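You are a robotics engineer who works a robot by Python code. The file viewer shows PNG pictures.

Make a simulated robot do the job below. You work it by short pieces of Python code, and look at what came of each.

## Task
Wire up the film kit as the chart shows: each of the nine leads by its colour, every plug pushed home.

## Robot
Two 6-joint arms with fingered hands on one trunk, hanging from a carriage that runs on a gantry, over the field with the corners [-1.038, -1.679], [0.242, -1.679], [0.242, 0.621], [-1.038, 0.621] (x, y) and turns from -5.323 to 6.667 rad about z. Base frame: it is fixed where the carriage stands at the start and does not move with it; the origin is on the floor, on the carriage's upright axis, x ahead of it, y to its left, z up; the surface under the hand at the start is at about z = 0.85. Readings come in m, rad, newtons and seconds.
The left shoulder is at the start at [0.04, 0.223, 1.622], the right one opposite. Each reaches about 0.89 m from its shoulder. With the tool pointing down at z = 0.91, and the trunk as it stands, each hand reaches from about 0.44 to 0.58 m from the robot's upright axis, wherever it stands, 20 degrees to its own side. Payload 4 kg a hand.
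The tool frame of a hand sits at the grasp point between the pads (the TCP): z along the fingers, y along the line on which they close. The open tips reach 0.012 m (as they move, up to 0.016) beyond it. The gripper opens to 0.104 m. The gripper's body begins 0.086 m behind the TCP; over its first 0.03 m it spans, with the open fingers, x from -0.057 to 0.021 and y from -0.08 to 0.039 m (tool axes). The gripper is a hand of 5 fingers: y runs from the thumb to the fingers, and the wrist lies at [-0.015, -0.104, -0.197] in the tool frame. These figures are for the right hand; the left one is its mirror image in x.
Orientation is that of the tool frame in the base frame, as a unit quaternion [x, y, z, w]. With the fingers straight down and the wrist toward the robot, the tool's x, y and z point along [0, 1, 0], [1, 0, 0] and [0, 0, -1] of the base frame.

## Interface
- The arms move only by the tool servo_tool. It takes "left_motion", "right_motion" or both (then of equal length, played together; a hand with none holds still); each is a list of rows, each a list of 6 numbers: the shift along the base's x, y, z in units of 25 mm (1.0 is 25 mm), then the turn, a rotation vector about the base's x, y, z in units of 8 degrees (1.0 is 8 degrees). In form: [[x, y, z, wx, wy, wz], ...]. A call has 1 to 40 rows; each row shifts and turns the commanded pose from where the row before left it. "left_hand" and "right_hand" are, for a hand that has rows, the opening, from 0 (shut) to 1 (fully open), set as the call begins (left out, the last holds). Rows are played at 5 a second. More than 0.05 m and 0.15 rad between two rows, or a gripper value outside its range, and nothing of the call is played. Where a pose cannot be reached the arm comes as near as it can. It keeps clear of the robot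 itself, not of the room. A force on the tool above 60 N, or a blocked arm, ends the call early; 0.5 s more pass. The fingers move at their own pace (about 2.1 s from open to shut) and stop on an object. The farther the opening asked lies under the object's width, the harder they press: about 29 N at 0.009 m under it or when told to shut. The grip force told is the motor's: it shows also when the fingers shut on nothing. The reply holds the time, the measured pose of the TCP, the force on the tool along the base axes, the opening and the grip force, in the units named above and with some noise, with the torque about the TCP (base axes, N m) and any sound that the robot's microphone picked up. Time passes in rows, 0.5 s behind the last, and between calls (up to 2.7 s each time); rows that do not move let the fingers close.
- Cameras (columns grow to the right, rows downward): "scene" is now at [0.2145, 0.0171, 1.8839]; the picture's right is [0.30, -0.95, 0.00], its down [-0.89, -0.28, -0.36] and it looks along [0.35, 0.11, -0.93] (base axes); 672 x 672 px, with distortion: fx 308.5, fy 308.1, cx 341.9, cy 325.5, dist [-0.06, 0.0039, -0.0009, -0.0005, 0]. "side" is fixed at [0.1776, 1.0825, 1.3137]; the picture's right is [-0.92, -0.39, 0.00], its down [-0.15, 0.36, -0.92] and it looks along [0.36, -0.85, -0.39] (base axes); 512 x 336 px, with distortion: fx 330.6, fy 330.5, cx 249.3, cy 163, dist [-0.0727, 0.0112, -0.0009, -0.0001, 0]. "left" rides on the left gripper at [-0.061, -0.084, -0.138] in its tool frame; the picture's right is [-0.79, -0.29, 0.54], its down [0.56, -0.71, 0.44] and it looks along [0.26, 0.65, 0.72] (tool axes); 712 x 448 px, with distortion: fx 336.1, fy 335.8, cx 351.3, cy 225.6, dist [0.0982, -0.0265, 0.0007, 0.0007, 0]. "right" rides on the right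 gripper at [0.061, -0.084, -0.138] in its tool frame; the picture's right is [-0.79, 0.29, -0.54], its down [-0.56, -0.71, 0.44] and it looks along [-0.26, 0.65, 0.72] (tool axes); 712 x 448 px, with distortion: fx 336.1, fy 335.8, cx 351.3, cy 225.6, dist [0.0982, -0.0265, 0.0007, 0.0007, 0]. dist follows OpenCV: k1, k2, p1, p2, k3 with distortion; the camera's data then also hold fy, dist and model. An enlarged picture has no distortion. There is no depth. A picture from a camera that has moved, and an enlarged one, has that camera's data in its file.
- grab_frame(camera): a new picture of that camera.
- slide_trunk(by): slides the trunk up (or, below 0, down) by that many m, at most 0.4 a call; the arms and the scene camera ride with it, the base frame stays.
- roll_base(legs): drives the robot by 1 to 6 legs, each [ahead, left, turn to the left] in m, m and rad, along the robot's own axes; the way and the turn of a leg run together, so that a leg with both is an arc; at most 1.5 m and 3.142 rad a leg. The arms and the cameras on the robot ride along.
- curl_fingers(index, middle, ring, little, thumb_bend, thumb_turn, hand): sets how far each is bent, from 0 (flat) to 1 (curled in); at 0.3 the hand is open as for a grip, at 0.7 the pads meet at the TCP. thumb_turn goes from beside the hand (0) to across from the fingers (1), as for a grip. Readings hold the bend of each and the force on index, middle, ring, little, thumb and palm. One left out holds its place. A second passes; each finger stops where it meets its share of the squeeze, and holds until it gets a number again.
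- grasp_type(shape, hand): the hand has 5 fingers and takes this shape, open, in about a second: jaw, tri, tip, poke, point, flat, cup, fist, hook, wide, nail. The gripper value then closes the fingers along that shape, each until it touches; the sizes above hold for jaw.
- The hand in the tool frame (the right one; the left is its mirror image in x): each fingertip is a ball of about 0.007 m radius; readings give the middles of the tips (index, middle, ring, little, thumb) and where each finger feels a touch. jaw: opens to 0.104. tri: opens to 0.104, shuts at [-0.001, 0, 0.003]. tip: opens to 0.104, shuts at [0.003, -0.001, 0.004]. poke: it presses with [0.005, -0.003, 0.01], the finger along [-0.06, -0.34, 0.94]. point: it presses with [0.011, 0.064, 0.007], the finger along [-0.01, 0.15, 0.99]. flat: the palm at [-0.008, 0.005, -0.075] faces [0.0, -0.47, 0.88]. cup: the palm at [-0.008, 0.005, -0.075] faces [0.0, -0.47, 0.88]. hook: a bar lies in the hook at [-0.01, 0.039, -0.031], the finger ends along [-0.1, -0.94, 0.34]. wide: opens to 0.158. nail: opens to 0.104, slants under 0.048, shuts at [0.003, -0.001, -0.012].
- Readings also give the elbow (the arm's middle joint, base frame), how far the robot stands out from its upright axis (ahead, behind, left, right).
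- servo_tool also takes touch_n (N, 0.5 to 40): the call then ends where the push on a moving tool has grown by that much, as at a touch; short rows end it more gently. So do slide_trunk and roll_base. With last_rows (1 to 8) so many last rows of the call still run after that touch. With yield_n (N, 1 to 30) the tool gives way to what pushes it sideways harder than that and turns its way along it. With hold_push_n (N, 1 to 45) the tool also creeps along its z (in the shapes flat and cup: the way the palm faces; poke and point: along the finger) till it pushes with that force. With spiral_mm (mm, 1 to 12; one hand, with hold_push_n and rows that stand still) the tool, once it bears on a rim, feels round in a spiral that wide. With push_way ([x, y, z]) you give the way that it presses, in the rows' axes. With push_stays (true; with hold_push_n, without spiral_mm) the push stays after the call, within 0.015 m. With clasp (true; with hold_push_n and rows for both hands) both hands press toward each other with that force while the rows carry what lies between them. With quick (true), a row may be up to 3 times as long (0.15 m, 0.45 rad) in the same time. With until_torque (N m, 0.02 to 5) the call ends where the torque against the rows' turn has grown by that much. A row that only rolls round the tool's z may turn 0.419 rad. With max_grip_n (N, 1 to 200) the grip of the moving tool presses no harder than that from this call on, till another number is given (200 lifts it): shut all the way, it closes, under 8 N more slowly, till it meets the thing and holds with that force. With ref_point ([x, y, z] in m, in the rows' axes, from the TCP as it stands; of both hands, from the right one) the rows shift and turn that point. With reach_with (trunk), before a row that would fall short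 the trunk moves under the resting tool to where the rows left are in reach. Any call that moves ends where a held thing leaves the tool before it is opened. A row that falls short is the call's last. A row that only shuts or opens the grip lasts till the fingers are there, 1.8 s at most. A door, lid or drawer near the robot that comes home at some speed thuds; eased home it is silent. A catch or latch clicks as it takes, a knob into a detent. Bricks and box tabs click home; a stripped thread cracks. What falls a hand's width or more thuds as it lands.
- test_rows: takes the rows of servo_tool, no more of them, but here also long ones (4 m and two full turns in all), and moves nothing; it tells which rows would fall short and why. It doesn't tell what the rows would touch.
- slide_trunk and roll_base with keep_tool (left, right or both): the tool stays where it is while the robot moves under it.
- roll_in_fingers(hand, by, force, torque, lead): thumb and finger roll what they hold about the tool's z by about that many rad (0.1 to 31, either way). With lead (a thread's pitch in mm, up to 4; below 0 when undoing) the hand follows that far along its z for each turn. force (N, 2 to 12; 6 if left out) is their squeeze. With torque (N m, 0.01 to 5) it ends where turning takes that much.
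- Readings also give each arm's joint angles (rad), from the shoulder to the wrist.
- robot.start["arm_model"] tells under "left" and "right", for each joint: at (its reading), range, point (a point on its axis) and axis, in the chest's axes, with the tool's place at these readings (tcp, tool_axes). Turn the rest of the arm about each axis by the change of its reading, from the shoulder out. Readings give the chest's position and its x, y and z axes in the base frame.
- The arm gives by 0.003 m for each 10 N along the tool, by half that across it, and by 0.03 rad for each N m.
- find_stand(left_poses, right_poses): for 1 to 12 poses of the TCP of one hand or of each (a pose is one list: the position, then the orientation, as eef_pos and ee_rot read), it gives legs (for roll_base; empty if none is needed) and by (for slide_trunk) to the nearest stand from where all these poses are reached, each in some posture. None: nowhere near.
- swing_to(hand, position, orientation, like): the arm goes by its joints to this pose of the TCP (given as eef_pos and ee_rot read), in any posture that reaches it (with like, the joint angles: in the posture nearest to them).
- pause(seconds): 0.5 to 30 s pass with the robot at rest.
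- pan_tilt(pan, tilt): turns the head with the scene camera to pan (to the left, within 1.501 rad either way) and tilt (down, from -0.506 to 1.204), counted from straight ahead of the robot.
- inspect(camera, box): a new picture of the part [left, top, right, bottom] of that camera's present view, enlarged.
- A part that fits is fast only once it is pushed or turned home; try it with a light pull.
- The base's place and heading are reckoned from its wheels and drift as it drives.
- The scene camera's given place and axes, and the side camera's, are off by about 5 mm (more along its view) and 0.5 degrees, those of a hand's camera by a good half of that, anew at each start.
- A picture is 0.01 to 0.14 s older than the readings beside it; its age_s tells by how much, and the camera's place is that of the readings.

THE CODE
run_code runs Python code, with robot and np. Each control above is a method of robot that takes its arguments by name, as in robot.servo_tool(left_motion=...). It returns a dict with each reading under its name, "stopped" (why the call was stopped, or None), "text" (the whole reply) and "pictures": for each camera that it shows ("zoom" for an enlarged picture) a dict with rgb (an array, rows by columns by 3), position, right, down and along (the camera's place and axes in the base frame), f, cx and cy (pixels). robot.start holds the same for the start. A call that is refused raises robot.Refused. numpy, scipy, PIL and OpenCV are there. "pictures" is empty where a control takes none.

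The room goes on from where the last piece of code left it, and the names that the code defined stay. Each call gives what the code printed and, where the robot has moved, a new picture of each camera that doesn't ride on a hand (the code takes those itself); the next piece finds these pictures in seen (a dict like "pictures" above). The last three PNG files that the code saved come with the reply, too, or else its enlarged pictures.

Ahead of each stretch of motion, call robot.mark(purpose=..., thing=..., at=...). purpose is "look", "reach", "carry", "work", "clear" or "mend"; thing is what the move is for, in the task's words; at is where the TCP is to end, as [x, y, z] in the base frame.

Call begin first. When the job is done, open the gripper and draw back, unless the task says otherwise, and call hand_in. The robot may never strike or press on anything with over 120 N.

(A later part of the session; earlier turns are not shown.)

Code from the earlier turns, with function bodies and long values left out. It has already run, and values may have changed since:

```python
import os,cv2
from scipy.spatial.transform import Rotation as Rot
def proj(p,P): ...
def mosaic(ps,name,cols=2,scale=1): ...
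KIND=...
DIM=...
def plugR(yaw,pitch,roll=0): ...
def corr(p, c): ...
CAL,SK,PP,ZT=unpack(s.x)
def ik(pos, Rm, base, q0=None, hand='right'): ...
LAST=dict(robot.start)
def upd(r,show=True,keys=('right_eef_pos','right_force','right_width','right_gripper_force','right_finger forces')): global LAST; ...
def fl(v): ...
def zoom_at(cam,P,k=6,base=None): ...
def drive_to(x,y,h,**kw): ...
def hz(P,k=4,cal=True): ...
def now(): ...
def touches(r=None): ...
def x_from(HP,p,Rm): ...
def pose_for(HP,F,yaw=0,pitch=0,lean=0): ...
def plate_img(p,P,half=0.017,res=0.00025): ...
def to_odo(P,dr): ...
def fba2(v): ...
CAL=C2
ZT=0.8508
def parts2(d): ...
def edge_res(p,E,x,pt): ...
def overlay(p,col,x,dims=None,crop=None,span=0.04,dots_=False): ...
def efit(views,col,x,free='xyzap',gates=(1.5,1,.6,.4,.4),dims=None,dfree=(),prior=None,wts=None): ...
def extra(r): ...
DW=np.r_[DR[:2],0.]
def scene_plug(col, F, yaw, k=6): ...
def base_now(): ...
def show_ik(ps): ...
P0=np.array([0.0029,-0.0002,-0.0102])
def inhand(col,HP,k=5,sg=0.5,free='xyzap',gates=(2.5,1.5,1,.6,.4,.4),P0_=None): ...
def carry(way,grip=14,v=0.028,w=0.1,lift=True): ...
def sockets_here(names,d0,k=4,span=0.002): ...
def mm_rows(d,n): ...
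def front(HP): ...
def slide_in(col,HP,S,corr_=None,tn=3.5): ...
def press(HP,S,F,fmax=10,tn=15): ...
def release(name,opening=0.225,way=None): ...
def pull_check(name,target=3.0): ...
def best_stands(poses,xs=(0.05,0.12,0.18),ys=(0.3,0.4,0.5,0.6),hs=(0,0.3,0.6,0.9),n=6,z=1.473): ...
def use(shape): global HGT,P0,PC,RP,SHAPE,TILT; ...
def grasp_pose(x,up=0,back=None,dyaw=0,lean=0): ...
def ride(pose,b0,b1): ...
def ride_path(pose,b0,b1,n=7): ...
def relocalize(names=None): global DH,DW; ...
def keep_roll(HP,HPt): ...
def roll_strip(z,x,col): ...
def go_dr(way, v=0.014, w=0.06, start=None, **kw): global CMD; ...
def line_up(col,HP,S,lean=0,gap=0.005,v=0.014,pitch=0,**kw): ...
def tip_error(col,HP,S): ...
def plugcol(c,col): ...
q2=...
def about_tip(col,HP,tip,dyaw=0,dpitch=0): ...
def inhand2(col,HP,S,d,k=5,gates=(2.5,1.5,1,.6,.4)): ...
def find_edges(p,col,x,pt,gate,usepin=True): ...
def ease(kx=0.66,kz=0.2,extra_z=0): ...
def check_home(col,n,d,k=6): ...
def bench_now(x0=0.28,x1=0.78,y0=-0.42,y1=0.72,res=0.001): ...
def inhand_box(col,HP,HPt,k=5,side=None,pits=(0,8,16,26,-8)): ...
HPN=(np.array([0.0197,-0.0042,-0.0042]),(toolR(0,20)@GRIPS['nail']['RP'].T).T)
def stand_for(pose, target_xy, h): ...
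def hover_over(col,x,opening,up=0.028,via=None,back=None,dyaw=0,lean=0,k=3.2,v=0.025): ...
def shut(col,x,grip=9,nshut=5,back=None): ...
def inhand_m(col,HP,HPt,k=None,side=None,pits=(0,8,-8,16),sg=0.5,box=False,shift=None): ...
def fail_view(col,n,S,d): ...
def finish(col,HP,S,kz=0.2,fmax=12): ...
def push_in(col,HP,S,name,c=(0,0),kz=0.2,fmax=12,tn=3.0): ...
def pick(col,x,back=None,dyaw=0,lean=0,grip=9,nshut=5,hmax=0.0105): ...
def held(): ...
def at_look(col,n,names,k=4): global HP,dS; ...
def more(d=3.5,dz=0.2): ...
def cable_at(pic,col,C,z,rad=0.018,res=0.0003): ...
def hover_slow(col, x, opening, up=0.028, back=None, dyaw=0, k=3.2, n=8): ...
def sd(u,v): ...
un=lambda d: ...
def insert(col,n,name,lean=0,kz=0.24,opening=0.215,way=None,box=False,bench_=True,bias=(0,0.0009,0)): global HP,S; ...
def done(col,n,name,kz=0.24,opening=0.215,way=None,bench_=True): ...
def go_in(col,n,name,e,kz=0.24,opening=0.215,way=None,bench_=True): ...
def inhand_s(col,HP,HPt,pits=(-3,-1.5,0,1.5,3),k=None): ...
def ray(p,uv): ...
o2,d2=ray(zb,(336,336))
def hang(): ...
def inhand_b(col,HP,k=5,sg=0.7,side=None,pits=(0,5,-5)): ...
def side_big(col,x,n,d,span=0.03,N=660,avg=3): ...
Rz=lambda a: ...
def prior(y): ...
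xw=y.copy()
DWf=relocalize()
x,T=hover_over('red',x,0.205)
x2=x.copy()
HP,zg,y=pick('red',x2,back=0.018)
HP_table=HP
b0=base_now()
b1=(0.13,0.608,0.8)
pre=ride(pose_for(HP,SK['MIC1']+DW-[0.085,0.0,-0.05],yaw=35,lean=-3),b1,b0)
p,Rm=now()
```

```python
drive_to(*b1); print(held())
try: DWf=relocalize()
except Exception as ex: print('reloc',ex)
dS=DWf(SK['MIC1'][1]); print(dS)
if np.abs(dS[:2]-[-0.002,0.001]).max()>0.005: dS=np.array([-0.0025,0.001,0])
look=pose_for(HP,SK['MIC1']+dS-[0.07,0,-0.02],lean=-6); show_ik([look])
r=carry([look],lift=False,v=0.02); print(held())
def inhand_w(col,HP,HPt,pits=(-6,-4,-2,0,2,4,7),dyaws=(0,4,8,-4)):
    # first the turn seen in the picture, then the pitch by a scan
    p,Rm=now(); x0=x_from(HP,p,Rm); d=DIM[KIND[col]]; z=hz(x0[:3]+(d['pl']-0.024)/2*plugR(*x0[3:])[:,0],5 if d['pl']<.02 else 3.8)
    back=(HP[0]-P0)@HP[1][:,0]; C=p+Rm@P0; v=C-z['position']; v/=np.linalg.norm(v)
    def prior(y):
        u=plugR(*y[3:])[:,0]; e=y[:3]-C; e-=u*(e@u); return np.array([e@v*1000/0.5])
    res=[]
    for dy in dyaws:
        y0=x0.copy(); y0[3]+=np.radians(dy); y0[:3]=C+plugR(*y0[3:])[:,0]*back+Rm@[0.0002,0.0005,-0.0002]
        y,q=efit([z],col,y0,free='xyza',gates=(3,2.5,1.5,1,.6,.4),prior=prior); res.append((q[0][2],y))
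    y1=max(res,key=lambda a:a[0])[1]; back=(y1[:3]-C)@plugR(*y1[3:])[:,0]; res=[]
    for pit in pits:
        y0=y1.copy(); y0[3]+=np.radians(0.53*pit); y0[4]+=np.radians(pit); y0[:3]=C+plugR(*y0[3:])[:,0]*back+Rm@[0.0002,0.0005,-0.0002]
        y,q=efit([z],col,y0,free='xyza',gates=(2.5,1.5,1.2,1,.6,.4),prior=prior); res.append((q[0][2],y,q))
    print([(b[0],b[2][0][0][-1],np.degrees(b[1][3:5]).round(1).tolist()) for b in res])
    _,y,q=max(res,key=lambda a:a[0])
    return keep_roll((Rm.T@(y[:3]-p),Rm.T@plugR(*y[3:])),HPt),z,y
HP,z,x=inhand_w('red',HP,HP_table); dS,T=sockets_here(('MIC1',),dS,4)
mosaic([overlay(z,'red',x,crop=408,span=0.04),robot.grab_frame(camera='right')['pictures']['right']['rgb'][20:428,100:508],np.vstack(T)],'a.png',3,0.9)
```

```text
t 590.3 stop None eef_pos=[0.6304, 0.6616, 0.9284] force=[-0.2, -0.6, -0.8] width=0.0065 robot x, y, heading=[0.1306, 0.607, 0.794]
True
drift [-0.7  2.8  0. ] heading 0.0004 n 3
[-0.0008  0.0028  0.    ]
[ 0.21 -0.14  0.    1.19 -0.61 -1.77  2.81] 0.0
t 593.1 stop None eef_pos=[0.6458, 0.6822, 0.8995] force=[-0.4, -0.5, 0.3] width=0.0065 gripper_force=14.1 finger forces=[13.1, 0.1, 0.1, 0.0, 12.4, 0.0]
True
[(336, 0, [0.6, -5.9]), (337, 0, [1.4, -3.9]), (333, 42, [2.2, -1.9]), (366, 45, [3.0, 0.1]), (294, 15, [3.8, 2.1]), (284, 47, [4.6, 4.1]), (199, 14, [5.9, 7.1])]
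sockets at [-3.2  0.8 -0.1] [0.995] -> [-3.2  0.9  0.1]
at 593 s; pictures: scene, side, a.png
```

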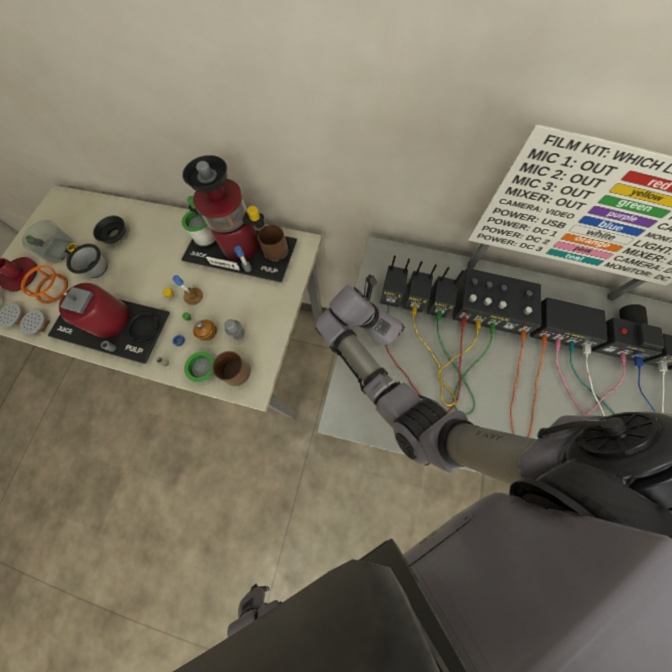

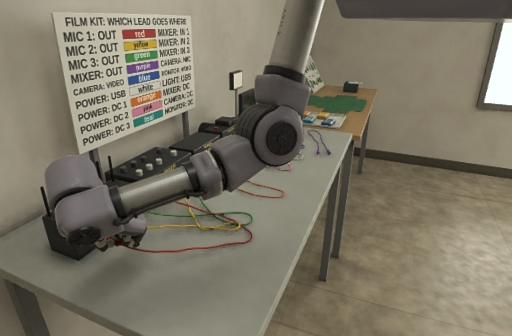

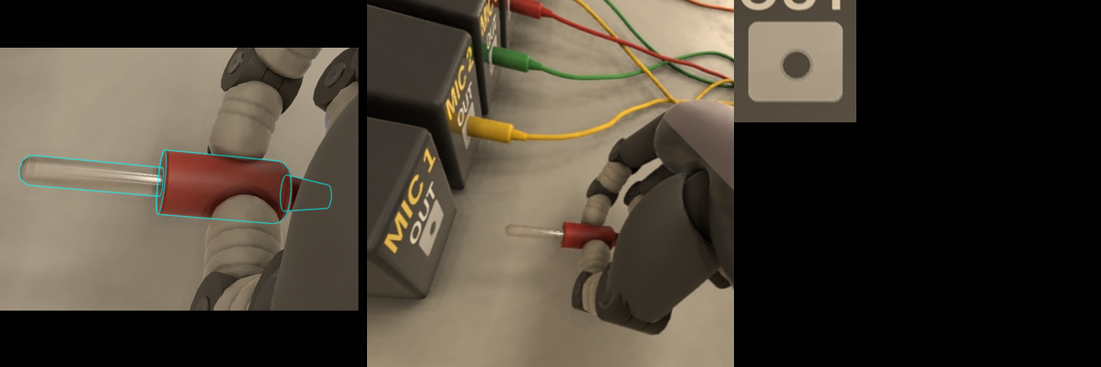

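```python
S=SK['MIC1']+dS+[0,0.0009,0]
show_ik([pose_for(HP,S+[0.01,0,0],lean=-6)])
r=line_up('red',HP,S,lean=-6,gap=0.005); print(r['right_force'],r['right_finger forces'])
HP,z,x=inhand_w('red',HP,HP_table,pits=(-2,-1,0,1,2),dyaws=(0,2,-2)); e,yw,pt=tip_error('red',HP,S)
if abs(yw)<3 and abs(pt)<3 and np.abs(e[1:]).max()<0.0025: ok=go_in('red','MIC1','MIC 1 OUT',e*0.7,opening=0.23); print(ok)
else: fail_view('red','MIC1',S,dS)
```

```text
[ 0.44 -0.02  0.    0.81 -0.47 -1.64  2.89] 0.0
[0.3, 0.9, -0.6] [13.2, 0.0, 0.0, 0.1, 12.4, 0.0]
[(295, 44, [-0.6, -2.0]), (322, 45, [-0.2, -1.0]), (320, 45, [0.2, -0.0]), (285, 45, [0.6, 1.0]), (265, 47, [1.1, 2.0])]
tip-S [-5.1 -0.2 -0.9] yaw,pitch -0.2 -1.0 reading-cmd [ 0.7 -0.3 -0.4]
slid: front-S [-18.8  -0.5  -0.6] depth 11.2 force [-0.3, -0.4, -0.3] grip 14.1 True []
pressed: front-S [ 3.5 -1.1 -1.2] force [-10.5, 0.1, -0.8] grip 14.3 False ['heard: snap']
eased [-0.9, 1.0, -0.5] []
t 606.3 stop None eef_pos=[0.6672, 0.6804, 0.9358] force=[0.6, 0.1, 0.0] width=0.0248 gripper_force=0.0 finger forces=[0.0, 0.1, 0.1, 0.0, 0.0, 0.1]
[]
home: front-S [-0.4 -2.1 -3. ] [-1.1 -3.2] [([226, 52, 0, 0], 0.044, 236)]
True
at 606 s; pictures: scene, side, a.png, top.png
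```

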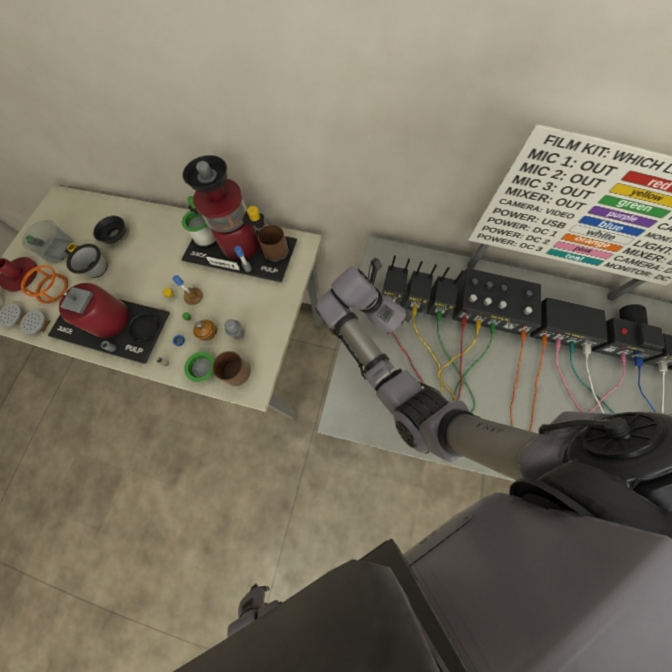

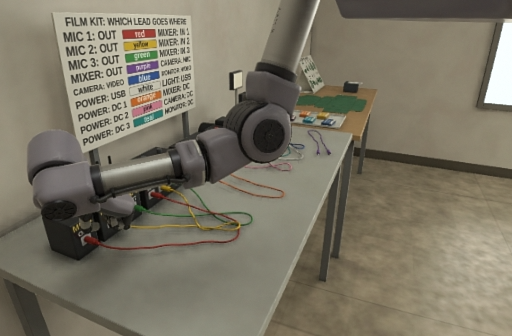

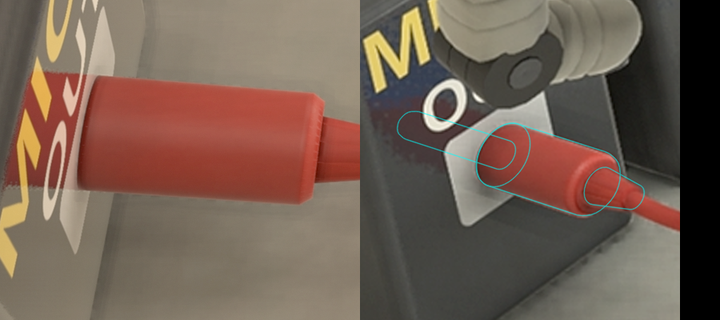

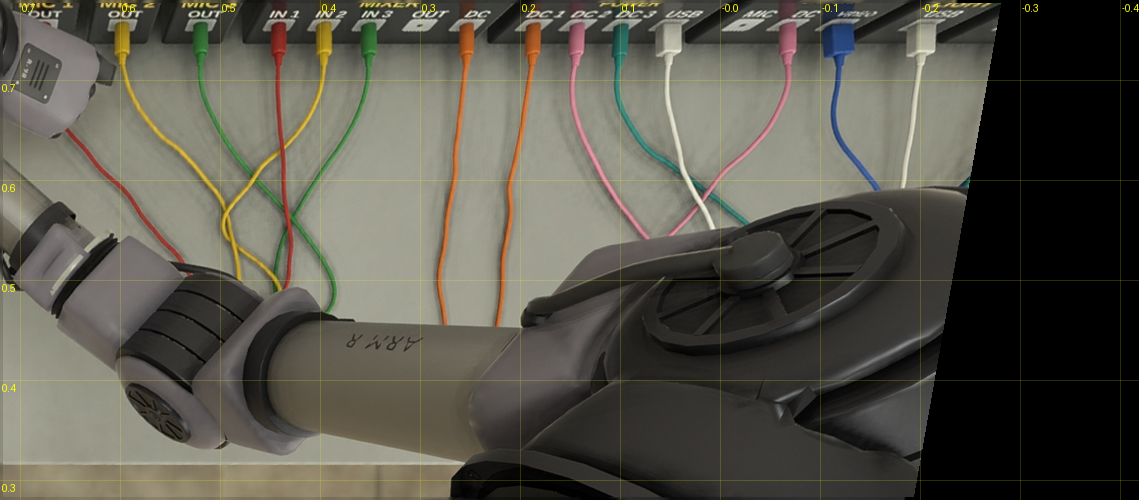

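```python
zs=corr(zoom_at('side',np.array([0.385,-0.13,ZT+0.006]),6),CAL['side'])
x1=np.r_[0.4055,-0.119,ZT+0.00616,np.radians(103),0,0]; x2=np.r_[0.3625,-0.135,ZT+0.00616,np.radians(111),0,0]
mosaic([overlay(zs,'purple',x1,crop=330,span=0.06),overlay(zs,'purple',x2,crop=330,span=0.06)],'a.png',2)
b1=(-0.055,0.19,0.04); print(ride_path(now(),base_now(),b1,9).round(3).T); print(ik(*grasp_pose(x1,lean=-3),b1+(1.473,)))
```

```text
[[ 0.666  0.666  0.654  0.633  0.602  0.561  0.511  0.452  0.385]
 [ 0.679  0.571  0.462  0.355  0.251  0.15   0.053 -0.038 -0.124]
 [ 0.131  0.126  0.115  0.099  0.078  0.051  0.02  -0.015 -0.055]]
(array([-0.    ,  0.3217,  0.    ,  1.3636,  0.7021, -0.823 , -0.0564]), 2.879301341469662e-15)
at 606 s; pictures: a.png
```

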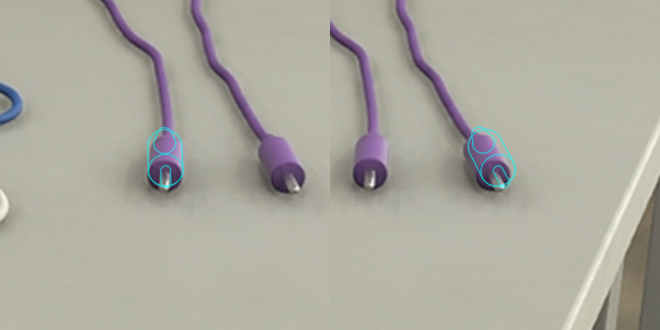

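```python
b1=(-0.06,0.22,0.08)
robot.mark(purpose='reach',thing='first purple plug',at=fl(grasp_pose(x1)[0]))
drive_to(*b1)
try: DWf=relocalize()
except Exception as ex: print('reloc',ex)
print(DW,DWf(-0.12))
d_=DWf(-0.12) if np.abs(DWf(-0.12)[:2]-[-0.003,-0.001]).max()<0.004 else np.array([-0.003,-0.001,0])
x=x1.copy(); x[:3]+=d_+[0,0.002,0]
p,Rm=now(); a,Rg=grasp_pose(x,0.07); mid=((p+a)/2+[0,0,0.005],Rot.from_euler('z',73,degrees=True).as_matrix()@Rm)
x,T=hover_over('purple',x,0.19,via=[mid],lean=-3); mosaic([T[0],T[1]['rgb']],'a.png',2,0.8)
```

```text
t 609.2 stop None eef_pos=[0.3908, -0.0753, 0.9346] force=[-0.3, -0.4, 0.9] width=0.0248 robot x, y, heading=[-0.0651, 0.2206, 0.077]
drift [-3.3 -1.5  0. ] heading 0.0009 n 2
[-0.0033 -0.0015  0.    ] [-0.0033 -0.0015  0.    ]
hover fit [-0.3  2.9  0. ] 100.5 [([159, 0, 96, 2], 0.027, 243)] width 0.0193
at 615 s; pictures: scene, side, a.png
```

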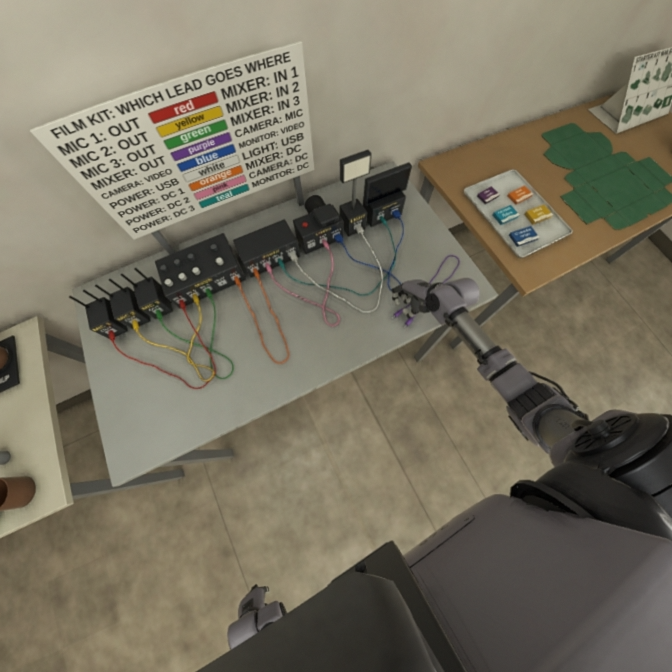

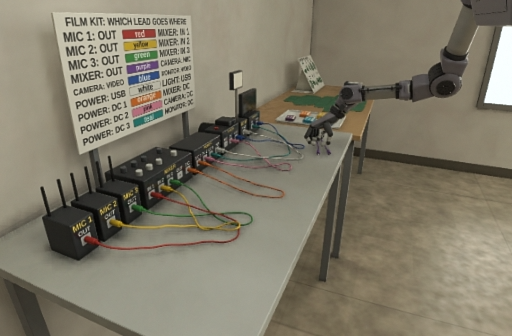

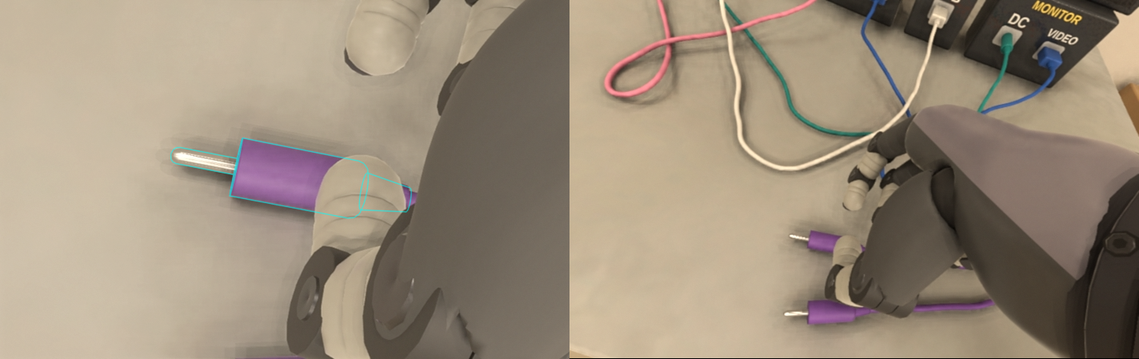

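```python
xs_=x.copy(); xs_[:3]-=0.002*plugR(x[3],0)[:,1]
HP,zg,y=pick('purple',xs_,lean=-3); HP_table=HP
z5=hz(y[:3]+0.002*plugR(y[3],0)[:,0],6); y2,q2,d2=efit([z5],'purple',y,free='xya',gates=(1.2,1,.6,.4,.4),dfree=('pl','pr')); print(q2,d2['pl'],d2['pr'])
mosaic([overlay(zg,'purple',y),cv2.resize(zoom_at('side',np.array([0.39,-0.13,ZT+0.015]),8)['rgb'],None,fx=1.33,fy=1.33)],'a.png',2,0.8)
```

```text
down: tips above bench [ 9.8 12.1] [0.0, 0.0, 0.1, 0.0, 0.5, 0.0] True
[array([ 0.365 , -0.1417,  0.8606])]
Traceback (most recent call last):
  File "code171", line 2, in <module>
    HP,zg,y=pick('purple',xs_,lean=-3); HP_table=HP
            ~~~~^^^^^^^^^^^^^^^^^^^^^^
  File "code78", line 7, in pick
    if (P[[0,4],2]-ZT).mean()>hmax: print([p+Rm@t for t in touches()]); raise RuntimeError('stopped high')
                                                                        ^^^^^^^^^^^^^^^^^^^^^^^^^^^^^^^^^^
RuntimeError: stopped high
at 617 s; pictures: scene, side
```

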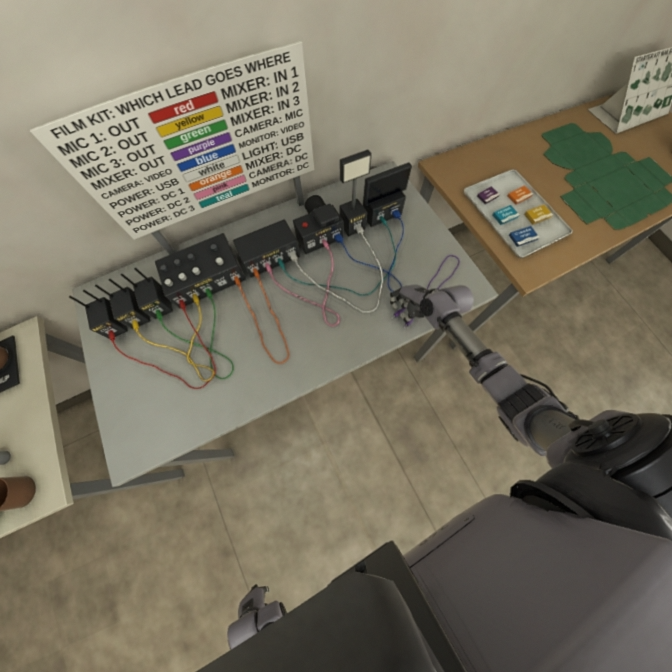

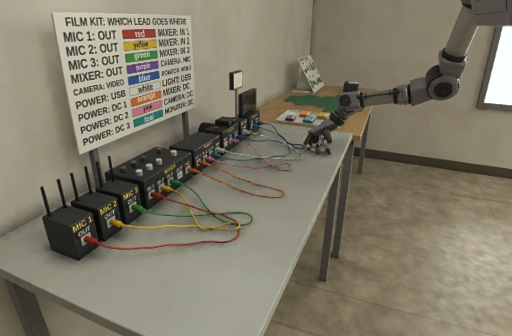

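```python
n_=-plugR(x[3],0)[:,1]
r=upd(robot.servo_tool(right_motion=mm_rows(n_*4.5+[0,0,-0.6],2)+[[0,0,-0.05,0,0,0]]*6,touch_n=2.5),False)
p,Rm=now(); P=p+np.array(LAST['right_fingertips'])@Rm.T; hts=(P[[0,4],2]-ZT)*1000; print(hts.round(1),r['right_finger forces'],[ (p+Rm@t).round(4) for t in touches()],bool(r['stopped']))
if hts.mean()<9.6:
    HP,zg,y=shut('purple',x); HP_table=HP; o1=overlay(zg,'purple',y)
    z5=hz(y[:3]+0.002*plugR(y[3],0)[:,0],6); y2,q2,d2=efit([z5],'purple',y,free='xya',gates=(1.2,1,.6,.4,.4),dfree=('pl','pr')); print(q2,d2['pl'],d2['pr'])
else: o1=hz(x[:3],3)['rgb']
mosaic([o1,cv2.resize(zoom_at('side',np.array([0.39,-0.13,ZT+0.015]),8)['rgb'],None,fx=1.33,fy=1.33)],'a.png',2,0.8)
```

```text
[6.6 7.9] [0.0, 0.0, 0.0, 0.0, 0.6, 0.1] [array([ 0.3985, -0.1365,  0.8506])] True
t 621.2 stop None eef_pos=[0.4122, -0.1325, 0.8452] force=[-1.7, 0.8, 3.7] width=0.0072 gripper_force=9.2 finger forces=[7.4, 0.0, 0.0, 0.0, 8.2, 0.1]
gripped [ 0.02   -0.0052 -0.0054] [ 0.8969 -0.2829  0.3399] [([163, 14, 80, 34], 0.037, 224)] [array([ 0.0044,  0.0044, -0.0114]), array([ 0.0012, -0.0077, -0.0124])] tips [0.0079 0.0082]
[([163, 0, 90, 36], 0.05, 207)] 0.013821730420824309 0.0007952294256861345
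at 621 s; pictures: scene, side, a.png
```

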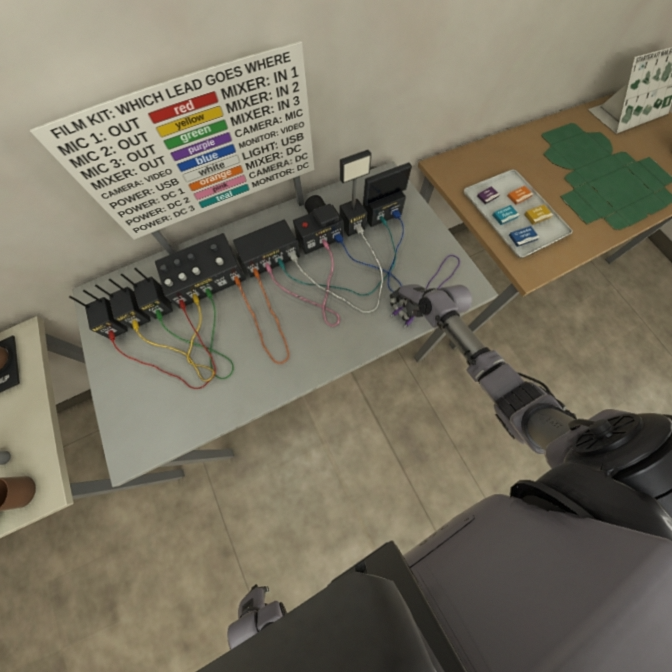

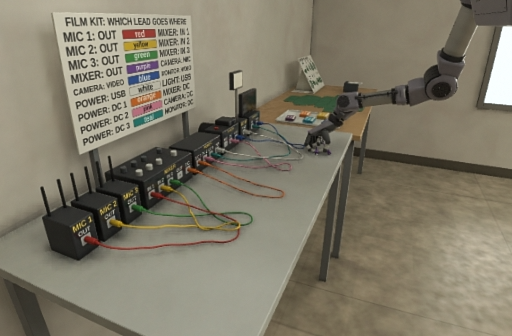

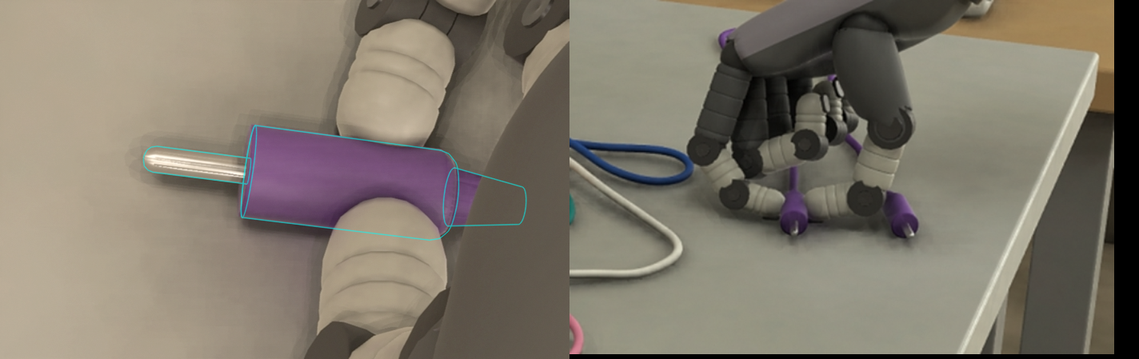

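```python
b0=base_now(); b1=(0.155,0.33,0.10)
pre=ride(pose_for(HP,SK['CMIC']+DW-[0.078,-0.012,-0.04],yaw=62),b1,b0); print(pre[0],now()[0]); show_ik([pre]); print(ik(*pose_for(HP,SK['CMIC']+DW+[0.01,0,0]),b1+(1.473,)))
robot.mark(purpose='carry',thing='first purple plug to CAMERA MIC',at=fl(pose_for(HP,SK['CMIC']+DW)[0]))
p,Rm=now(); r=carry([(p+[0.002,0.004,0.04],Rm),pre],v=0.022); print(held())
drive_to(*b1); print(held())
try: DWf=relocalize()
except Exception as ex: print('reloc',ex)
dS=np.array([-0.0027,-0.0012,0]) if np.abs(DW[:2]-[-0.003,-0.001]).max()>0.004 else DW.copy()
look=pose_for(HP,SK['CMIC']+dS-[0.068,0,-0.018],lean=1)
r=carry([look],lift=False,v=0.02); print(held())
HP,z,x=inhand_w('purple',HP,HP_table); dS,T=sockets_here(('CMIC',),dS,5,span=0.003)
mosaic([overlay(z,'purple',x,crop=408,span=0.03),robot.grab_frame(camera='right')['pictures']['right']['rgb'][20:428,100:508],np.vstack(T)],'a.png',3,0.9); bench_now(y0=-0.45,y1=0.4,res=0.0008)
```

```text
[ 0.4159 -0.1137  0.9186] [ 0.4119 -0.1317  0.8449]
[-0.13  0.2   0.    1.64 -0.11 -0.95  1.13] 0.0
(array([ 0.3943, -0.0164,  0.    ,  0.8227, -0.6913, -1.2541,  2.327 ]), 5.760928826832254e-11)
t 624.2 stop None eef_pos=[0.4144, -0.1139, 0.9174] force=[-0.7, 0.4, 0.0] width=0.0054 gripper_force=14.5 finger forces=[12.3, 0.0, 0.1, 0.1, 12.2, 0.0]
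True
t 626.5 stop None eef_pos=[0.6397, 0.0043, 0.9179] force=[-0.5, 0.3, -0.8] width=0.0054 robot x, y, heading=[0.1525, 0.3247, 0.096]
True
drift [-2.5 -0.8  0. ] heading 0.0008 n 2
t 629.5 stop None eef_pos=[0.6465, 0.0109, 0.8951] force=[0.1, 0.3, -0.3] width=0.0053 gripper_force=14.2 finger forces=[14.1, 0.0, 0.0, 0.0, 14.0, 0.0]
True
[(174, 0, [-4.6, -6.0]), (186, 0, [-3.7, -4.0]), (194, 14, [-2.9, -2.0]), (220, 39, [-1.9, 0.0]), (223, 40, [-1.0, 2.0]), (207, 41, [0.1, 4.0]), (172, 1, [1.6, 7.0])]
sockets at [-1.9 -3.8 -0.7] [0.972] -> [-2.1 -3.5 -0.2]
at 629 s; pictures: scene, side, a.png, top.png
```

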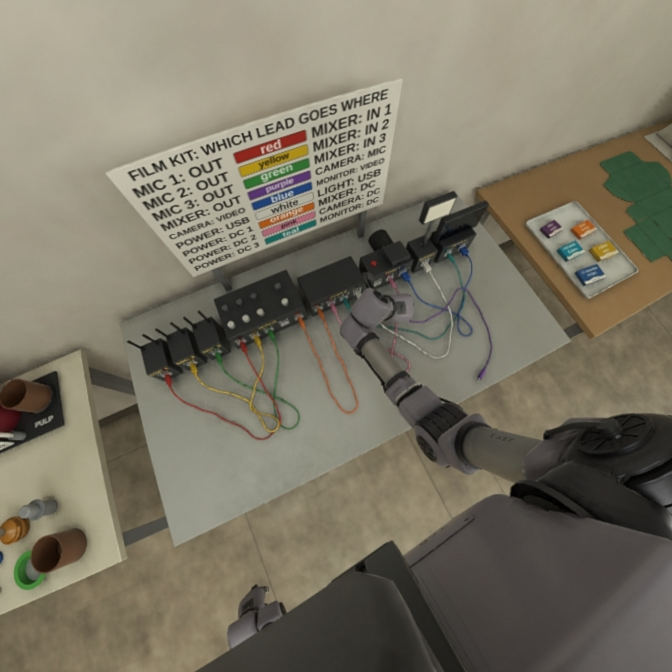

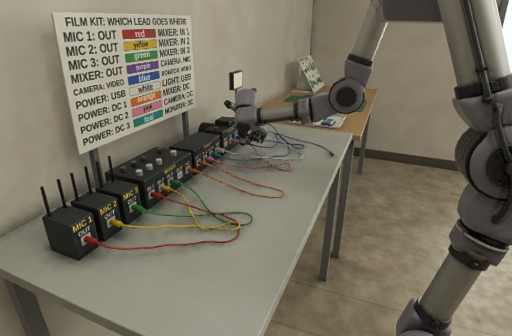

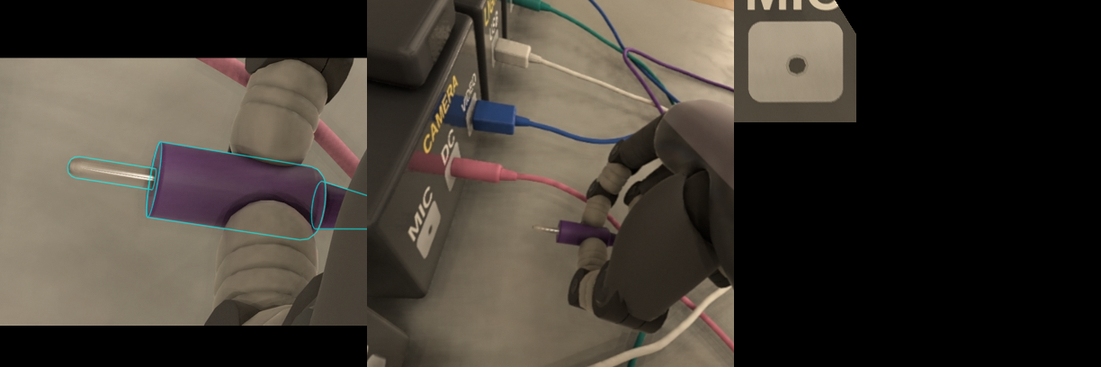

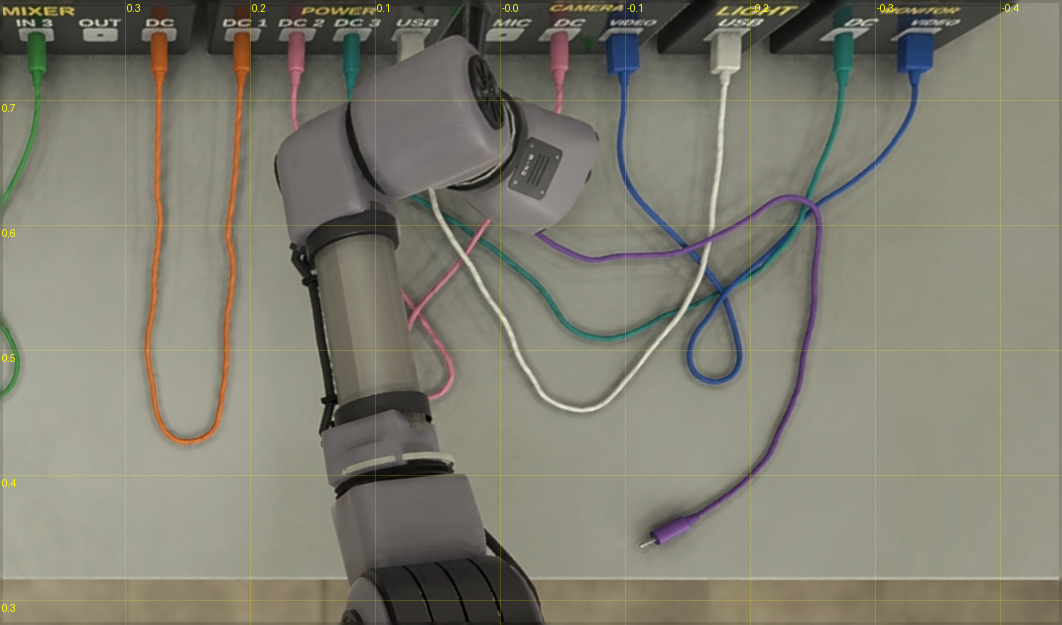

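```python
HP,z,x=inhand_w('purple',HP,HP_table,pits=(-1,),dyaws=(0,))
S=SK['CMIC']+dS+[0,0.0006,0]
r=line_up('purple',HP,S,lean=1,gap=0.004,v=0.012); print(r['right_force'],r['right_finger forces'])
HP,z,x=inhand_w('purple',HP,HP_table,pits=(-2,-1,0,1,2),dyaws=(0,2,-2)); e,yw,pt=tip_error('purple',HP,S)
def side_pin(n,gap,span=0.014,N=560,avg=4):
    zs=[corr(zoom_at('side',SK[n]-[0.004,0,0],6),CAL['side']) for _ in range(avg)]; zd=dict(zs[0]); zd['rgb']=np.mean([z_['rgb'].astype(float) for z_ in zs],0).astype('uint8')
    c=proj(zd,SK[n]-[0.004,0,0])[0]; s_=zd['f']/np.dot(SK[n]-zd['position'],zd['along'])*span; k=N/2/s_
    M=np.array([[k,0,N/2-c[0]*k],[0,k,N/2-c[1]*k]]); raw=(255*(cv2.warpAffine(zd['rgb'],M,(N,N),flags=cv2.INTER_CUBIC)/255.)**0.7).astype('uint8'); im=raw.copy()
    def poly(P,colr,closed=False): cv2.polylines(im,[(proj(zd,np.array(P))@M[:,:2].T+M[:,2]).round().astype('int32')],closed,colr,1,cv2.LINE_AA)
    t=np.linspace(0,2*np.pi,24); poly(SK[n]+0.002*np.c_[0*t,np.cos(t),np.sin(t)],(255,0,0),True)
    for dz in (-0.0018,0.0018): poly([SK[n]+[-gap-0.0015,0,dz],SK[n]+[-gap-0.014,0,dz]],(0,255,255))
    poly([SK[n]+[-gap,0,-0.001],SK[n]+[-gap,0,0.001]],(0,255,255))
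    return raw,im
raw,im=side_pin('CMIC',0.004); mosaic([raw,im,overlay(z,'purple',x,crop=560,span=0.03)],'a.png',3,0.8)
```

```text
[(227, 41, [-1.4, 1.0])]
[0.3, 0.1, -0.3] [13.9, 0.0, 0.0, 0.0, 14.1, 0.0]
[(180, 24, [-1.3, -2.0]), (187, 39, [-0.8, -1.0]), (194, 40, [-0.3, 0.0]), (194, 40, [0.2, 1.0]), (189, 40, [0.7, 2.0])]
tip-S [-4.  -0.2 -0.1] yaw,pitch -0.3 0.0 reading-cmd [-1.   2.1  1.4]
at 631 s; pictures: scene, side, a.png
```

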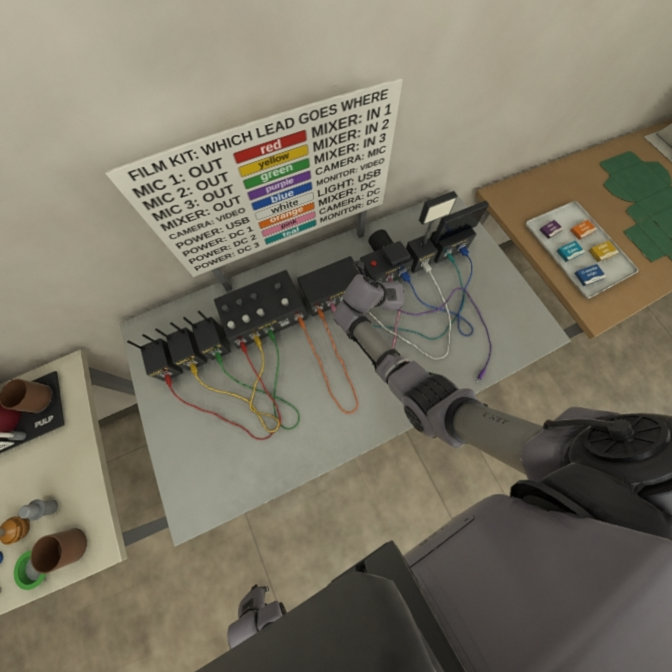

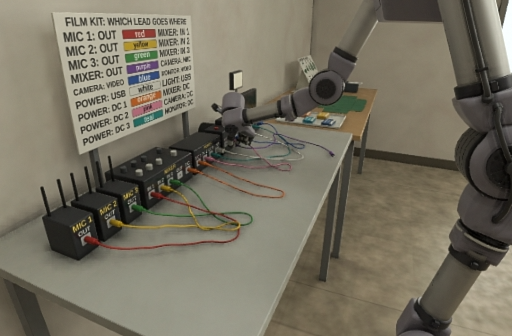

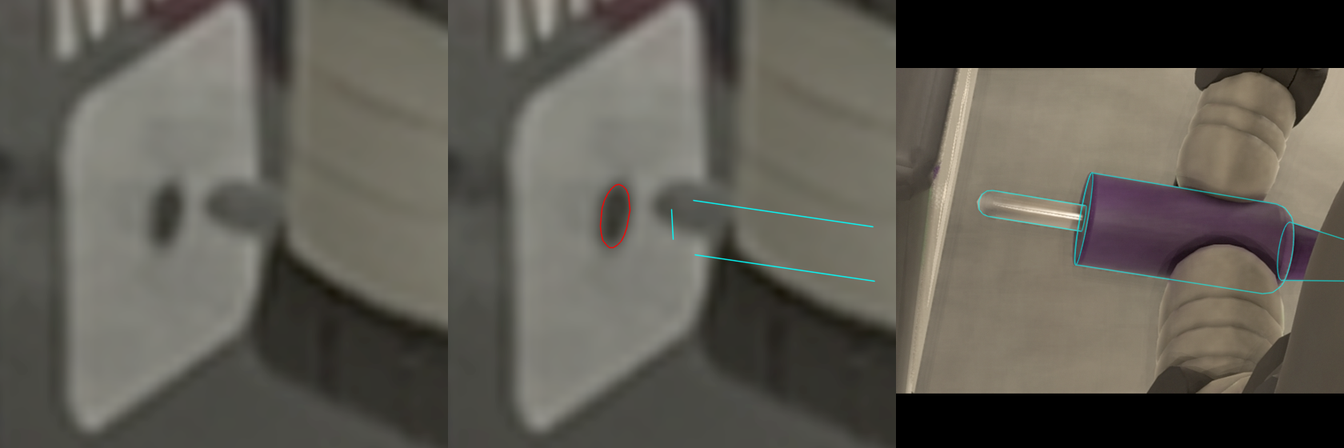

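```python
def push_mini(col,n,name,c,gap=0.004,kz=0.24):
    pl=DIM['mini']['pl']; robot.mark(purpose='work',thing='push the %s plug home in %s'%(col,name),at=fl(pose_for(HP,S)[0]))
    rows=mm_rows([gap*1000-2.2,c[0],c[1]],2)+mm_rows([4.0,0,0],5)+mm_rows([12,0,0],9)
    r=upd(robot.servo_tool(right_motion=rows,touch_n=2.5),False); F=front(HP); depth=pl-(S[0]-F[0])
    print('slid: front-S',((F-S)*1000).round(1),'depth',round(depth*1000,1),'force',r['right_force'],r['stopped'],extra(r))
    return depth
depth=push_mini('purple','CMIC','CAMERA MIC',(-0.7,-1.8))
ok=False
if depth>0.003:
    ok=finish('purple',HP,S,0.24,12)
    if not ok and LAST['right_force'][0]<-6 and front(HP)[0]>S[0]-0.003: ok=more()
if ok: done('purple','CMIC','CAMERA MIC',0.24,0.2)
else:
    raw,im=side_pin('CMIC',0.0); mosaic([raw,im,hz(S-[0.015,0,0],4)['rgb']],'a.png',3,0.8)
print(ok)
```

```text
slid: front-S [-9.8 -1.2 -2.8] depth 4.2 force [0.2, -1.4, -0.2] stopped in row 11 (right hand): the force on the tool changed by as much as was asked; the commanded pose now lies on the row's line, as far along as the tool got []
pressed: front-S [ 2.2  1.1 -1.8] force [-12.3, -0.2, 2.7] grip 14.1 False ['heard: snap']
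eased [1.0, -0.8, 1.6] []
t 641.6 stop None eef_pos=[0.6637, 0.0089, 0.9332] force=[0.2, -0.3, -0.6] width=0.0215 gripper_force=0.1 finger forces=[0.1, 0.0, 0.1, 0.1, 0.0, 0.0]
[]
home: front-S [-0.6  1.4 -2.3] [-0.5 -0.6] [([226, 53, 0, 0], 0.045, 220)]
True
at 642 s; pictures: scene, side, a.png, top.png
```

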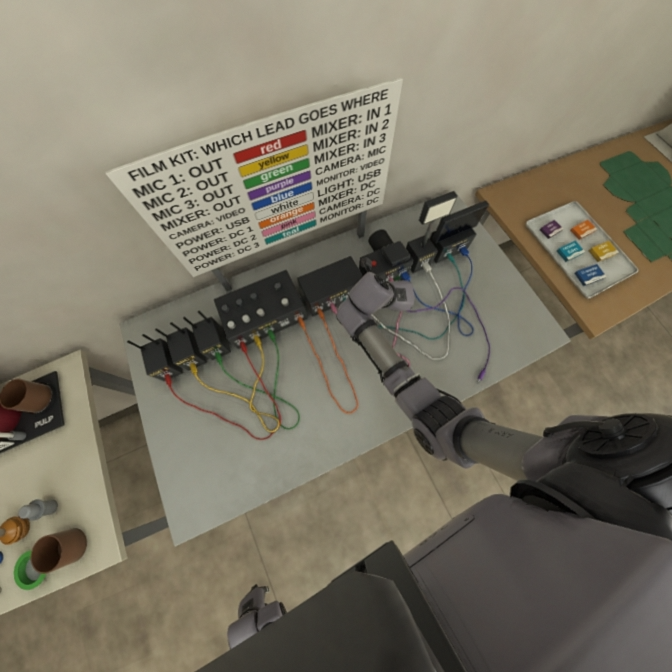

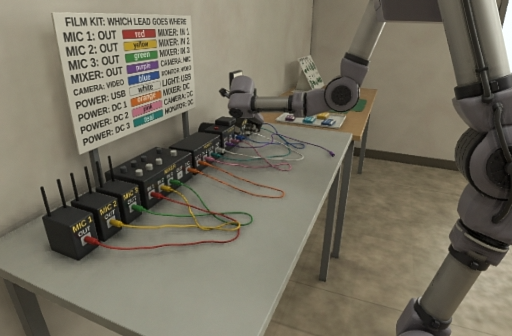

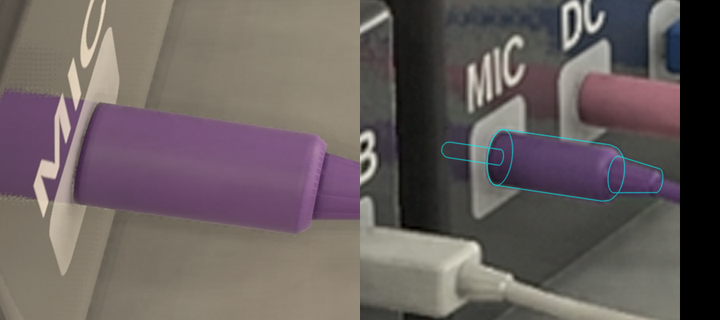

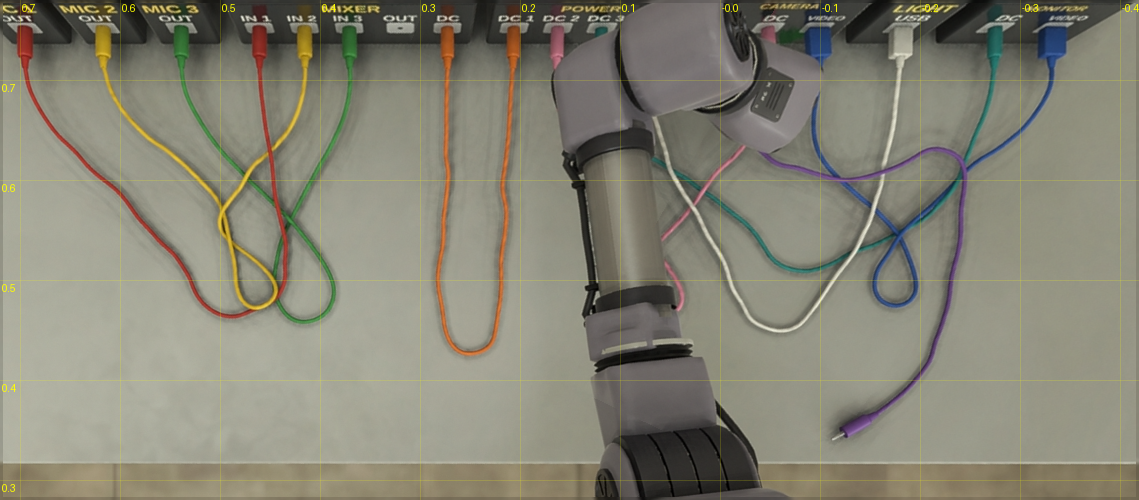

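```python
xo,q,z=scene_plug('purple',np.array([0.348,-0.122])+DW[:2],118); print(xo,np.degrees(xo[3]),q)
xw=xo.copy(); xw[:3]-=DW
best_stands([pose_for(HPN,SK['OUT']-[0.075,0,-0.03],lean=-4),pose_for(HPN,SK['OUT']+[0.008,0,0],lean=-4)],xs=(0.13,0.16,0.19),ys=(0.55,0.6),hs=(0.1,0.2,0.3,0.4),n=5)
b1=(-0.12,0.2,0.1); print(ik(*grasp_pose(xw),b1+(1.473,)),ride_path(now(),base_now(),b1,4).round(3).T)
assert q[0][2]>60
robot.mark(purpose='reach',thing='second purple plug',at=fl(grasp_pose(xw)[0]))
drive_to(*b1)
x=xw.copy(); x[:3]+=DW+[-0.0008,0,0]
p,Rm=now(); a,Rg=grasp_pose(x,0.07); mid=((p+a)/2+[0,0,0.005],Rot.from_euler('z',59,degrees=True).as_matrix()@Rm)
x,T=hover_over('purple',x,0.205,via=[mid]); mosaic([T[0],T[1]['rgb']],'a.png',2,0.8)
```

```text
[ 0.3451 -0.1209  0.857   2.0864  0.      0.    ] 119.54031369044101 [([130, 27, 31, 26], 0.116, 109)]
(0.54, 0.16, 0.6, 0.2, [[0.0, -0.0, 1.4, -0.7, -1.5, 2.2], [0.3, 0.0, 1.0, -0.6, -1.3, 2.3]])
(0.53, 0.19, 0.6, 0.2, [[-0.1, -0.1, 1.5, -0.7, -1.5, 2.2], [0.2, -0.0, 1.1, -0.6, -1.4, 2.3]])
(0.52, 0.19, 0.6, 0.1, [[-0.0, -0.1, 1.5, -0.8, -1.4, 2.2], [0.3, -0.1, 1.0, -0.7, -1.3, 2.3]])
(0.5, 0.16, 0.55, 0.2, [[0.0, -0.2, 1.4, -0.8, -1.5, 2.2], [0.3, -0.1, 1.0, -0.7, -1.3, 2.4]])
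(0.49, 0.13, 0.6, 0.3, [[0.0, 0.1, 1.4, -0.5, -1.5, 2.3], [0.3, 0.1, 1.0, -0.5, -1.3, 2.4]])
(array([ 0.0515,  0.4511,  0.    ,  1.242 ,  1.0692, -0.8832, -0.4745]), 5.174118246152032e-15) [[ 0.664  0.573  0.483  0.392]
 [ 0.01  -0.03  -0.071 -0.112]
 [ 0.153  0.062 -0.029 -0.12 ]]
t 643.9 stop None eef_pos=[0.3898, -0.1172, 0.9332] force=[0.5, -0.6, 0.3] width=0.0215 robot x, y, heading=[-0.1261, 0.2034, 0.099]
hover fit [1.1 1.2 0. ] 119.5 [([138, 10, 93, 25], 0.025, 236)] width 0.0215
at 649 s; pictures: scene, side, a.png
```

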